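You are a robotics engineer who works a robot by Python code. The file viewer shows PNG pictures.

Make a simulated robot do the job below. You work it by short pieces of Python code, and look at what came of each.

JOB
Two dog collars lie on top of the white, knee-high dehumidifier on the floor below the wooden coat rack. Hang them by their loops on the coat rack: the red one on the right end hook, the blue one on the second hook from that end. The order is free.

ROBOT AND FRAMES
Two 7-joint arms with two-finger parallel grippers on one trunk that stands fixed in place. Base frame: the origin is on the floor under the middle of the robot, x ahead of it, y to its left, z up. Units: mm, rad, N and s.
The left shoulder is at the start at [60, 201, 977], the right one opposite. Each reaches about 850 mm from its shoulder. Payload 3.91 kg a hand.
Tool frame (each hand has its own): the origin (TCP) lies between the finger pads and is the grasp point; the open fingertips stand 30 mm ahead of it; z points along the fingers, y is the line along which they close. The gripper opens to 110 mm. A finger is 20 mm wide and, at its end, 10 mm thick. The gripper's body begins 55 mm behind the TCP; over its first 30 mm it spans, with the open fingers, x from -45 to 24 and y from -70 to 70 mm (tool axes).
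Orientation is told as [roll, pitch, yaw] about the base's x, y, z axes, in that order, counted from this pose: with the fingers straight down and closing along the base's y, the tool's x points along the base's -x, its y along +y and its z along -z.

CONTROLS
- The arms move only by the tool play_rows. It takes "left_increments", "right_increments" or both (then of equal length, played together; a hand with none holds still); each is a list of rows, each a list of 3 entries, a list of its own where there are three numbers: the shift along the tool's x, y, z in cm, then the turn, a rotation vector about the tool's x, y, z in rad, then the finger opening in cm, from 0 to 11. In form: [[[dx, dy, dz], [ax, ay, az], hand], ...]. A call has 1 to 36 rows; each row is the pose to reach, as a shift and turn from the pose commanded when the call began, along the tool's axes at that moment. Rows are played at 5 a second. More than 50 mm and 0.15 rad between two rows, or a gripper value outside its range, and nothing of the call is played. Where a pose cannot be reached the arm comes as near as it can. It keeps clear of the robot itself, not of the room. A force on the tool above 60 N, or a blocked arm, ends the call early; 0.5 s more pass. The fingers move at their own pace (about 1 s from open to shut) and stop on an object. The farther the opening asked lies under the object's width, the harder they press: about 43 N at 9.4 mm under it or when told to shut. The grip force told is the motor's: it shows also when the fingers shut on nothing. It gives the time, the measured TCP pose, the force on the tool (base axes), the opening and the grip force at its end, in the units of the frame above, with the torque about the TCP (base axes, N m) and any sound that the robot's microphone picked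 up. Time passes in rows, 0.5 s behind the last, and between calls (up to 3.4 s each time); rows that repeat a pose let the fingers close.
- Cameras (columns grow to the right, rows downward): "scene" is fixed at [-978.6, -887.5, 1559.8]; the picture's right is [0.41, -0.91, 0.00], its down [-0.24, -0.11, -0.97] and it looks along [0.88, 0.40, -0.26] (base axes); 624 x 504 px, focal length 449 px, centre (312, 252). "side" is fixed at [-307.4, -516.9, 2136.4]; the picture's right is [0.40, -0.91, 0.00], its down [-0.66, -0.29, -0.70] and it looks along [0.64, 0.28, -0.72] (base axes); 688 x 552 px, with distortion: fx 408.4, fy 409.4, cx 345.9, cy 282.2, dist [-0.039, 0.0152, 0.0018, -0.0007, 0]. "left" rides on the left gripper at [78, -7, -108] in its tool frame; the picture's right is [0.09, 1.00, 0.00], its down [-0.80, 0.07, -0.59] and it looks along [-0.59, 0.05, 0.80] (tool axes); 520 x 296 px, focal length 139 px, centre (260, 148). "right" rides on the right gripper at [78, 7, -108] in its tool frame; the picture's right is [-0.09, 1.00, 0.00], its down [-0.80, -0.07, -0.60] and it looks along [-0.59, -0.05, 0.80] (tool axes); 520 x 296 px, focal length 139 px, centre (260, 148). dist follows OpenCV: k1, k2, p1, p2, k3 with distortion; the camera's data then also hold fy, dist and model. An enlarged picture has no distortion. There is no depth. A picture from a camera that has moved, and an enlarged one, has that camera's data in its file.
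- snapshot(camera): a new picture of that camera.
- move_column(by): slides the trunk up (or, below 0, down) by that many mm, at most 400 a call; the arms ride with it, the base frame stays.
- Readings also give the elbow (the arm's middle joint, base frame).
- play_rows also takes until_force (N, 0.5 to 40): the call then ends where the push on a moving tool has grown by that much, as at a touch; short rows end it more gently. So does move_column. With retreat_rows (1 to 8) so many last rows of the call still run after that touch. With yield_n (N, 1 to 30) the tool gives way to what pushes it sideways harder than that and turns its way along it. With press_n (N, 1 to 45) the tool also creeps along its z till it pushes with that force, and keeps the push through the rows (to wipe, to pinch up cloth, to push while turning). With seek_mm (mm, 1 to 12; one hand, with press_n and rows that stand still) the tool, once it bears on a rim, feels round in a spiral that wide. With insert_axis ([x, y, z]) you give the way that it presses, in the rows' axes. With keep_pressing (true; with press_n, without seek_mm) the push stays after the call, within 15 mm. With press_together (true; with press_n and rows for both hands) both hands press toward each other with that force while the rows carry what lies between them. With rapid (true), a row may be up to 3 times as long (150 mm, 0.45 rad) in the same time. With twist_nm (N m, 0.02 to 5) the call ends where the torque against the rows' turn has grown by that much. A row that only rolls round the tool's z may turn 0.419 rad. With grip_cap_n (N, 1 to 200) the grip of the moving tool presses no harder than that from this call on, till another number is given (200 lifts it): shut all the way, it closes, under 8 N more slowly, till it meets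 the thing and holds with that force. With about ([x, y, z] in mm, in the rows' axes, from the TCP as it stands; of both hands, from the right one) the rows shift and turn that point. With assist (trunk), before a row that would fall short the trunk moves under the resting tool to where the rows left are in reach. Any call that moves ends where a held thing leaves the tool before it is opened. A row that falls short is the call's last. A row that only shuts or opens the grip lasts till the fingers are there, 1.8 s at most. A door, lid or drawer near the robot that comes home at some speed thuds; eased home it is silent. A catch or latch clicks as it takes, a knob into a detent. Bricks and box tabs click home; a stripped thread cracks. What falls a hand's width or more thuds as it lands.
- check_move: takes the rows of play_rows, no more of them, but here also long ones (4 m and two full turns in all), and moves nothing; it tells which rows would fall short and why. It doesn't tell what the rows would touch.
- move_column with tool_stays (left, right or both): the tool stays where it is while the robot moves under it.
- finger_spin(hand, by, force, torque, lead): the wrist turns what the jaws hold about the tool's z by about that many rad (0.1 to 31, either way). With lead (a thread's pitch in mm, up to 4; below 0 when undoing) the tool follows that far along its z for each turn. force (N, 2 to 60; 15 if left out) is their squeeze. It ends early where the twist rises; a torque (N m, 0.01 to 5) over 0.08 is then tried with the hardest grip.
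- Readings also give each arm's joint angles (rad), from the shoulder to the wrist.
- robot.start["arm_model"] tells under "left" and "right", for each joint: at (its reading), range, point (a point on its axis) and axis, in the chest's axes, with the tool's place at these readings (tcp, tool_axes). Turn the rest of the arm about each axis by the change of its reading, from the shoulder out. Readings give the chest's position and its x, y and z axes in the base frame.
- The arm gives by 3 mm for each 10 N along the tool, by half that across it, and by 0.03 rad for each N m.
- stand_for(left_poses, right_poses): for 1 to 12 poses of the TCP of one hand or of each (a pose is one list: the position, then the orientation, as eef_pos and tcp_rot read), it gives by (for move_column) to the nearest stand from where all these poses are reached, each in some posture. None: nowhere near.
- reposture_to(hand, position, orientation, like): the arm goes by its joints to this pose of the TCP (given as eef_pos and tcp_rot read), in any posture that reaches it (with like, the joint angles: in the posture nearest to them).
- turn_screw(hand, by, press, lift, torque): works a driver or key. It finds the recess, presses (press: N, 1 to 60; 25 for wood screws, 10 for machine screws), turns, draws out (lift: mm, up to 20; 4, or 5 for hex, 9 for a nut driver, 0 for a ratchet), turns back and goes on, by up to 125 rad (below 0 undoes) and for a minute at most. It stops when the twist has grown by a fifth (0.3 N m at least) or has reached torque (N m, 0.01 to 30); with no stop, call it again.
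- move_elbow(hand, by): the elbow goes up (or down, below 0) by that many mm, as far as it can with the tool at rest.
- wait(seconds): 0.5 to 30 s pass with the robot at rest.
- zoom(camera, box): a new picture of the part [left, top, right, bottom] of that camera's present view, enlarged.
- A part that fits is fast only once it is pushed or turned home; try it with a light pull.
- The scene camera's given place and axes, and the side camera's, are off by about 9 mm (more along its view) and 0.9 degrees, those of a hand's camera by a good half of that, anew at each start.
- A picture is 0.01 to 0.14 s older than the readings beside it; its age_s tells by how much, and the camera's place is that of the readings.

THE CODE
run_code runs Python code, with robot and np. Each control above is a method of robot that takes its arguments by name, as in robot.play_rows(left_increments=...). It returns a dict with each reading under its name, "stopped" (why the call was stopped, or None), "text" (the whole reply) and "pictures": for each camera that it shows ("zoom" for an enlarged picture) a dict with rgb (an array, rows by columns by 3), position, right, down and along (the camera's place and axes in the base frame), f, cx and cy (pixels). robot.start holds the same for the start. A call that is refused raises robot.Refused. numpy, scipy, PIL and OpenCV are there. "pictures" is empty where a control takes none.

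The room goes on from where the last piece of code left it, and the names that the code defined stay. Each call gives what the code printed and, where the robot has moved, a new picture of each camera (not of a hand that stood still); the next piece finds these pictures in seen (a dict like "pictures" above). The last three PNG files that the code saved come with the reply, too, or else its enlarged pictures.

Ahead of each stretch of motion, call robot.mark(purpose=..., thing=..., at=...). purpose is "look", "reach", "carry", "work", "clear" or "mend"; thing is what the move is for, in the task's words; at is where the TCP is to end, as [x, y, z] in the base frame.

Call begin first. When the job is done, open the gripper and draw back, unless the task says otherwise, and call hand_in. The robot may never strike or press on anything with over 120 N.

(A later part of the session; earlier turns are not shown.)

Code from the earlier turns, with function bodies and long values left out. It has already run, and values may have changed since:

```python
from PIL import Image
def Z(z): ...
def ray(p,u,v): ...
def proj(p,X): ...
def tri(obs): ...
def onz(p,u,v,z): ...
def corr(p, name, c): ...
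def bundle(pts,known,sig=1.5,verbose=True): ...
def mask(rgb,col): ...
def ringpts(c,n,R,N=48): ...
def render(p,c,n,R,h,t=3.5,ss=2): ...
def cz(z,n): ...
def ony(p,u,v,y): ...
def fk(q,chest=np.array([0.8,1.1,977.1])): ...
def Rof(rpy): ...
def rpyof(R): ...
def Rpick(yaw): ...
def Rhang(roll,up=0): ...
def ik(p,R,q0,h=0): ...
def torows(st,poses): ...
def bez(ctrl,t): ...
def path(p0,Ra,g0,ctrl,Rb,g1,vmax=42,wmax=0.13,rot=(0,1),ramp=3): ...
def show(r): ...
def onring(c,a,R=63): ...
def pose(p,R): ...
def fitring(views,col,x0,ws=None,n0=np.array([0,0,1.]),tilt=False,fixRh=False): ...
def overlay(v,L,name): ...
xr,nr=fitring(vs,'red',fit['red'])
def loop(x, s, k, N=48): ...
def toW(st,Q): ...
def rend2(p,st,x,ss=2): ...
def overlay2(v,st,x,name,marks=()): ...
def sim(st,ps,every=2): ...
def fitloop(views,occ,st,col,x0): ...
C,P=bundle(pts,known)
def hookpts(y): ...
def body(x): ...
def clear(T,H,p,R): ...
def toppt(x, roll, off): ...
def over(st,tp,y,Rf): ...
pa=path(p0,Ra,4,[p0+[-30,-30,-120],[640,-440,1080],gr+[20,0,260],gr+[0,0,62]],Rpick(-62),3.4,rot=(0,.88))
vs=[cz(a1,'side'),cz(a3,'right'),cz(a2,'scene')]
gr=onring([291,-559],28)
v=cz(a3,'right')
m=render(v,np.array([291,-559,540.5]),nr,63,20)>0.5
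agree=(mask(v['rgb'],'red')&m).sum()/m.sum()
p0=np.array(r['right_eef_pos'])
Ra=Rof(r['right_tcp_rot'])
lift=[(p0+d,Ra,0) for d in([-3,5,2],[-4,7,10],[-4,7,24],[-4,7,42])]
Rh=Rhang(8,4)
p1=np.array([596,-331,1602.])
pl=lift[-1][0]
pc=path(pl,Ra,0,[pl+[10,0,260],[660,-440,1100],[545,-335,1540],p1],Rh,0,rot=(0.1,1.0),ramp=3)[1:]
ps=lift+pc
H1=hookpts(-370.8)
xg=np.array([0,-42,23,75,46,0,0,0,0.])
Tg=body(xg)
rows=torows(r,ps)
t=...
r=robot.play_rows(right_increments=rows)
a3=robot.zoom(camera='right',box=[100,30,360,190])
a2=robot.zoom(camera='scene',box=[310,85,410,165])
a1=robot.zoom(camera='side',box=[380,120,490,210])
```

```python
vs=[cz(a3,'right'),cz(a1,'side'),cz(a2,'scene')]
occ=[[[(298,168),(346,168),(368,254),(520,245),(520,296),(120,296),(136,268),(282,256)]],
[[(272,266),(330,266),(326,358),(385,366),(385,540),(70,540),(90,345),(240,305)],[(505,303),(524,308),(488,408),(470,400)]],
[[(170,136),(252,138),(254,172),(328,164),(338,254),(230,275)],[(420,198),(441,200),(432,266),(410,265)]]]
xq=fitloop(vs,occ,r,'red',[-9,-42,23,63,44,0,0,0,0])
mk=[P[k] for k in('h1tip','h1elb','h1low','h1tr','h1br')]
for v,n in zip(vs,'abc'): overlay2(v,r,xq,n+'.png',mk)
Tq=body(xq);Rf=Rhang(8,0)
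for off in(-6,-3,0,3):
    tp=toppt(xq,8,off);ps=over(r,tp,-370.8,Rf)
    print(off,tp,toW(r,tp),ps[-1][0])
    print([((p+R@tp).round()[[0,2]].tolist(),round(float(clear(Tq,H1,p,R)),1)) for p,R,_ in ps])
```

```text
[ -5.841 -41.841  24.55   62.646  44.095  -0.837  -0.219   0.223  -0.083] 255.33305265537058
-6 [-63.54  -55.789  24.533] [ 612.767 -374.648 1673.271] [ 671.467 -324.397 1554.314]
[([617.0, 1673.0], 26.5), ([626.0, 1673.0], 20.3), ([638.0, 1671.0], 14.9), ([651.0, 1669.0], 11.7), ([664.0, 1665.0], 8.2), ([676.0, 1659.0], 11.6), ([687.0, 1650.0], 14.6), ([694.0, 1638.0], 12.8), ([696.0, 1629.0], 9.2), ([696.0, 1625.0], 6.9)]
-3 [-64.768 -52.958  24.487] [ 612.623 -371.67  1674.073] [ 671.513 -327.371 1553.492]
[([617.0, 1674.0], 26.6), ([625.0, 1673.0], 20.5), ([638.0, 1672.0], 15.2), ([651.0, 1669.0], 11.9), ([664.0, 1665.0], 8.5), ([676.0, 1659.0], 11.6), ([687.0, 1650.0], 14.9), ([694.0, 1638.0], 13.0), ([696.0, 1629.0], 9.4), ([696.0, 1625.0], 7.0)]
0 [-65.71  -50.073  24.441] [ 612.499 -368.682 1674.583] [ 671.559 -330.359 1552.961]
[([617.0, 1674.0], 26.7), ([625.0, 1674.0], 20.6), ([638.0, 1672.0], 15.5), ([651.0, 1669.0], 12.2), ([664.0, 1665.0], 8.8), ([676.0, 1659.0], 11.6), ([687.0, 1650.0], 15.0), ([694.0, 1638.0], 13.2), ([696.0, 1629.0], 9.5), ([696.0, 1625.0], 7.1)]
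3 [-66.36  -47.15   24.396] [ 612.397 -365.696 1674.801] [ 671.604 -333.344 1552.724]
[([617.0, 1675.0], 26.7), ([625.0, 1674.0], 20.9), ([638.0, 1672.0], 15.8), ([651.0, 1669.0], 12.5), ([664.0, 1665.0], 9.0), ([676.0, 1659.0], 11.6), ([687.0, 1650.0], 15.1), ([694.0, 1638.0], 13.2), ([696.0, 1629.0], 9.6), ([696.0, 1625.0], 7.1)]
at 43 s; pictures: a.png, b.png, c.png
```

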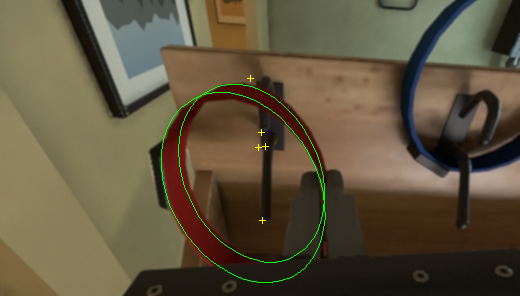

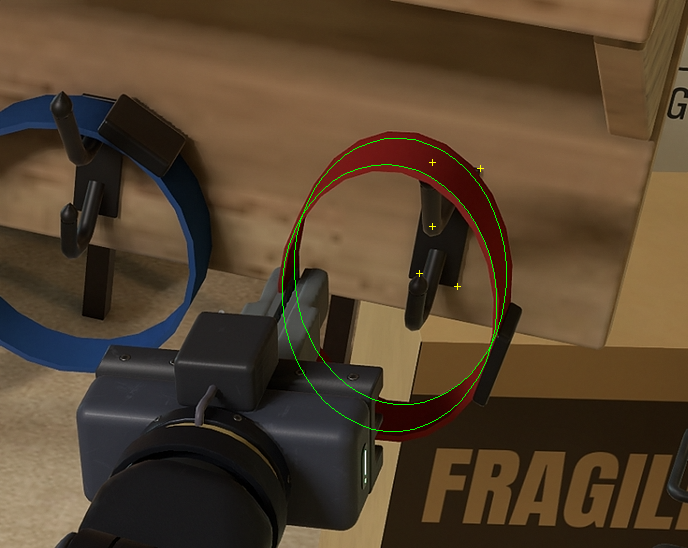

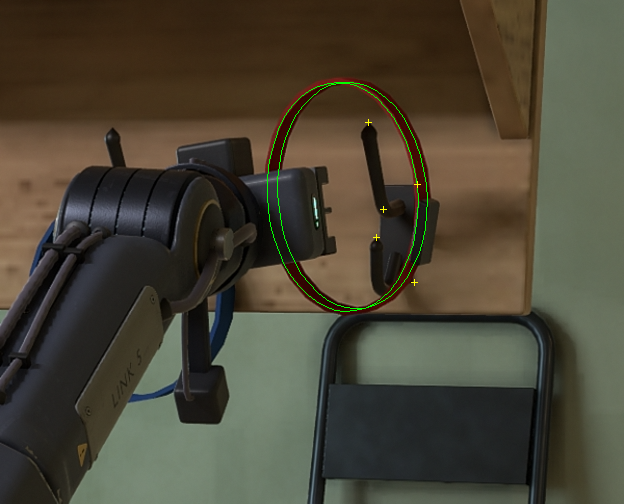

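```python
tp=toppt(xq,8,-1);ps=over(r,tp,-370.8,Rf)
ps=[(p+[0,0,1],R,g) for p,R,g in ps]
rows=torows(r,ps);t=robot.check_move(right_increments=rows)['text'];print(t)
assert t.startswith('every row')
robot.mark(purpose='carry',thing='red dog collar',at=list(map(float,ps[-1][0]-[0,0,8])))
r=robot.play_rows(right_increments=rows);show(r)
assert r['stopped'] is None and np.linalg.norm(r['right_contact_force'])<4
p0=np.array(r['right_eef_pos']);Ra=Rof(r['right_tcp_rot'])
dz=(p0+Ra@tp)[2]-1613;print(dz)
r=robot.play_rows(right_increments=torows(r,[(p0-[0,0,dz*k/5],Ra,0) for k in range(1,6)]),until_force=2.5);show(r)
a3=robot.zoom(camera='right',box=[100,30,360,190])
a2=robot.zoom(camera='scene',box=[310,85,410,165])
a1=robot.zoom(camera='side',box=[380,120,490,210])
print(toW(r,tp))
```

```text
every row is in reach
stopped None
time 45.0
right_eef_pos [671.7, -329.4, 1555.4]
right_tcp_rot [-1.575, -1.436, 1.567]
right_contact_force [-0.1, -0.2, -1.2]
right_ft_torque [0.06, 0.03, 0.01]
right_grip_width 1.3
right_grasp_force 43.0
right_joint angles [0.084, 0.426, 0.386, 0.637, -0.539, 0.553, -0.178]
right_elbow [201.5, -319.0, 1389.6]
chest position [3.1, -0.8, 1106.2]
right joints allow a turn about the tool's z of [3.491, -2.967]
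14.020994600942231
stopped stopped in row 5 (right hand): the force on the tool changed by as much as was asked; the commanded pose now lies on the row's line, as far along as the tool got
time 46.4
right_eef_pos [672.4, -329.3, 1547.4]
right_tcp_rot [-1.572, -1.434, 1.565]
right_contact_force [0.7, -0.3, 0.8]
right_ft_torque [-0.01, -0.02, 0.03]
right_grip_width 1.3
right_grasp_force 42.8
right_joint angles [0.099, 0.414, 0.386, 0.679, -0.532, 0.524, -0.175]
right_elbow [193.6, -320.5, 1389.7]
chest position [3.1, -0.7, 1106.2]
right joints allow a turn about the tool's z of [3.491, -2.967]
stopped in row 5 (right hand) the force on the tool changed by as much as was asked; the commanded pose now lies on the row's line, as far along as the tool got
[ 696.557 -371.608 1619.096]
at 46 s; pictures: scene, right, side, 112_zoom.png, 113_zoom.png, 114_zoom.png
```

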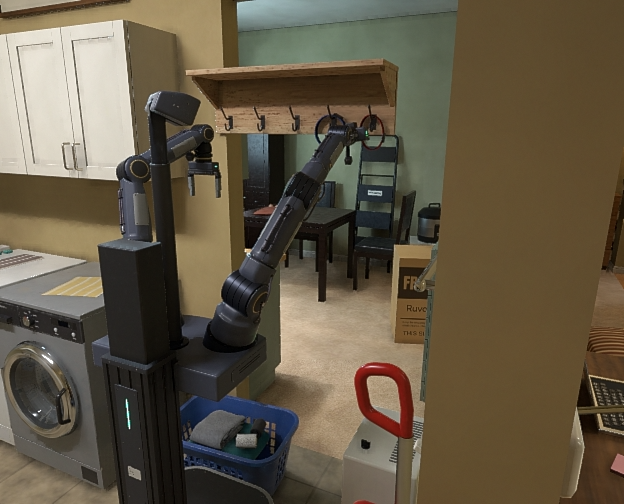

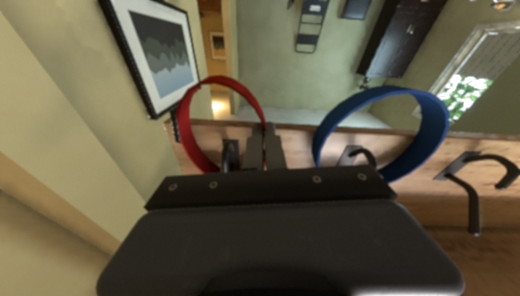

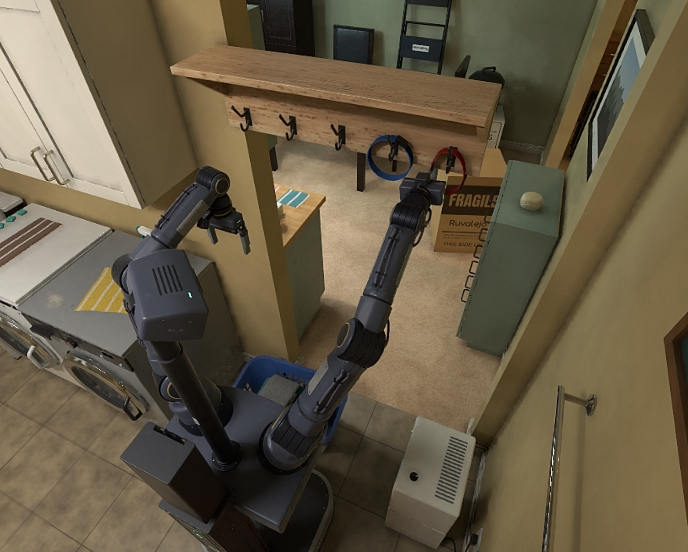

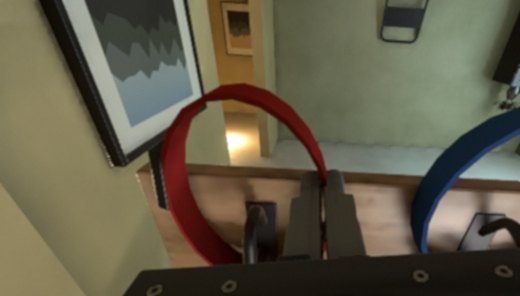

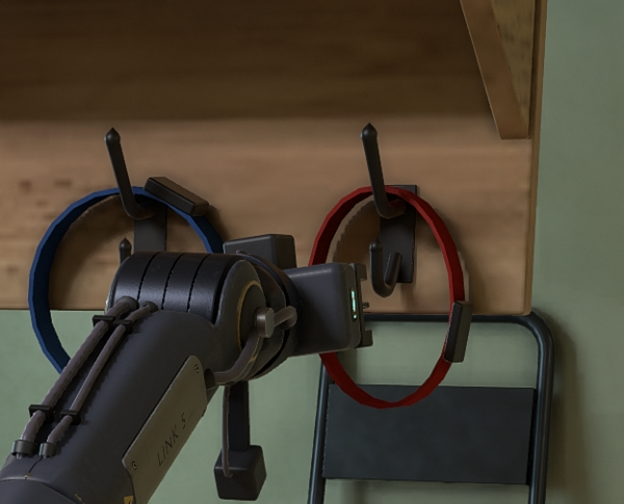

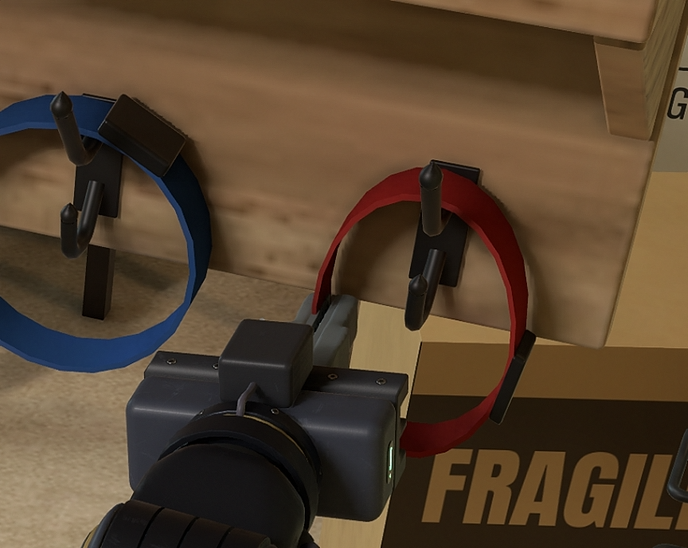

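```python
p0=np.array(r['right_eef_pos']);Ra=Rof(r['right_tcp_rot'])
D=([0,4,0],[-2,9,0],[-9,12,0],[-25,12,0],[-50,12,-2],[-82,12,-10],[-112,12,-24],[-132,12,-37],[-140,12,-44])
robot.mark(purpose='clear',thing='red dog collar',at=list(map(float,p0+D[-1])))
r=robot.play_rows(right_increments=[[[0,0,0],[0,0,0],2.6]]+torows(r,[(p0+d,Ra,4) for d in D]));show(r)
a2=robot.zoom(camera='scene',box=[305,85,405,165])
a1=robot.zoom(camera='side',box=[360,115,490,215])
a6=robot.zoom(camera='side',box=[395,452,455,504])
```

```text
stopped None
time 49.3
right_eef_pos [533.1, -319.7, 1502.8]
right_tcp_rot [-1.565, -1.432, 1.559]
right_contact_force [0.9, 0.3, -0.1]
right_ft_torque [-0.01, 0.0, 0.03]
right_grip_width 40.4
right_grasp_force 0.1
right_joint angles [0.208, -0.11, 0.269, 1.424, -0.258, 0.258, -0.208]
right_elbow [22.8, -310.6, 1425.2]
chest position [2.3, -0.7, 1106.2]
right joints allow a turn about the tool's z of [4.189, -2.967]
at 49 s; pictures: scene, right, side, 117_zoom.png, 118_zoom.png, 119_zoom.png
```

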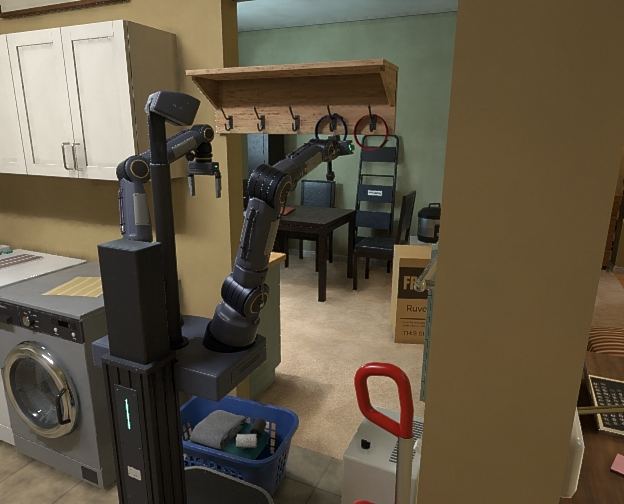

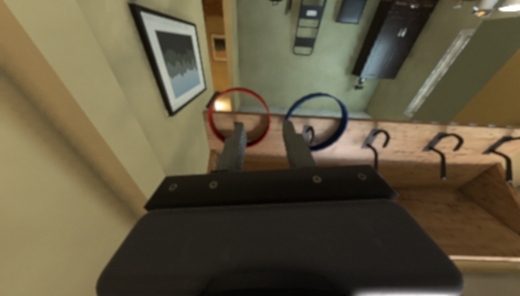

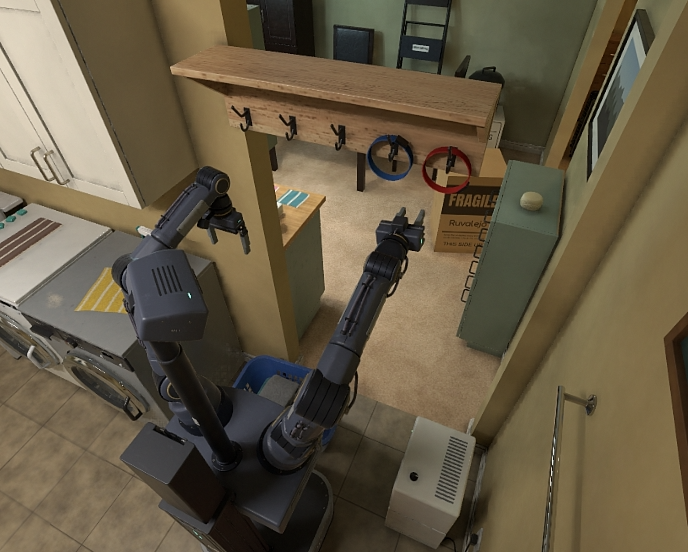

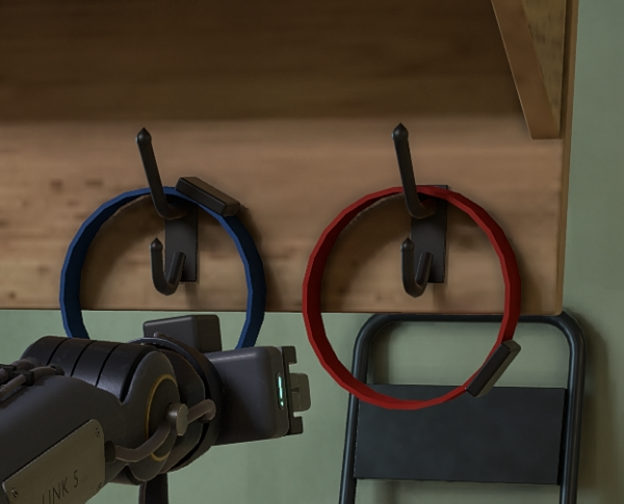

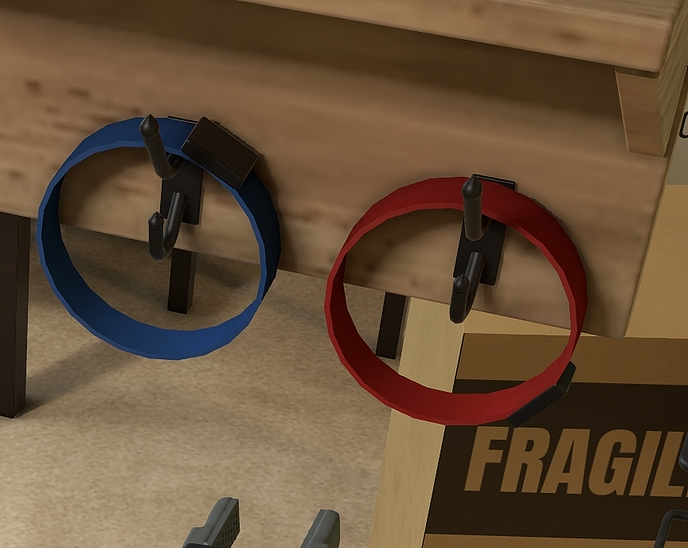

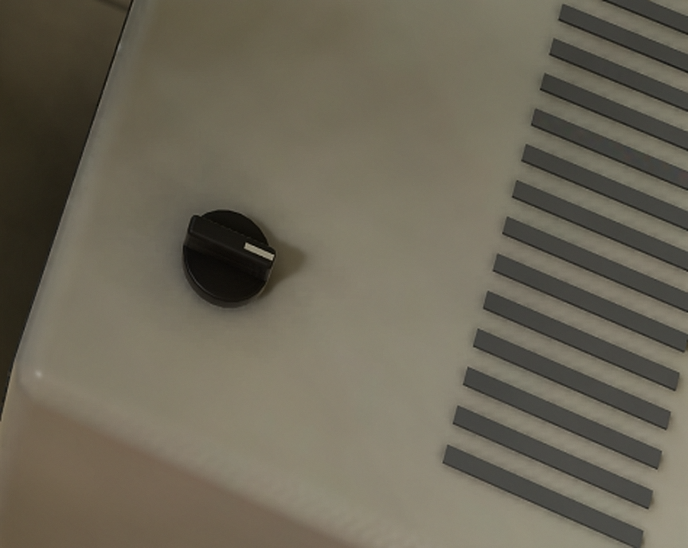

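Request:
hand_in()

```text
Handed in.
```

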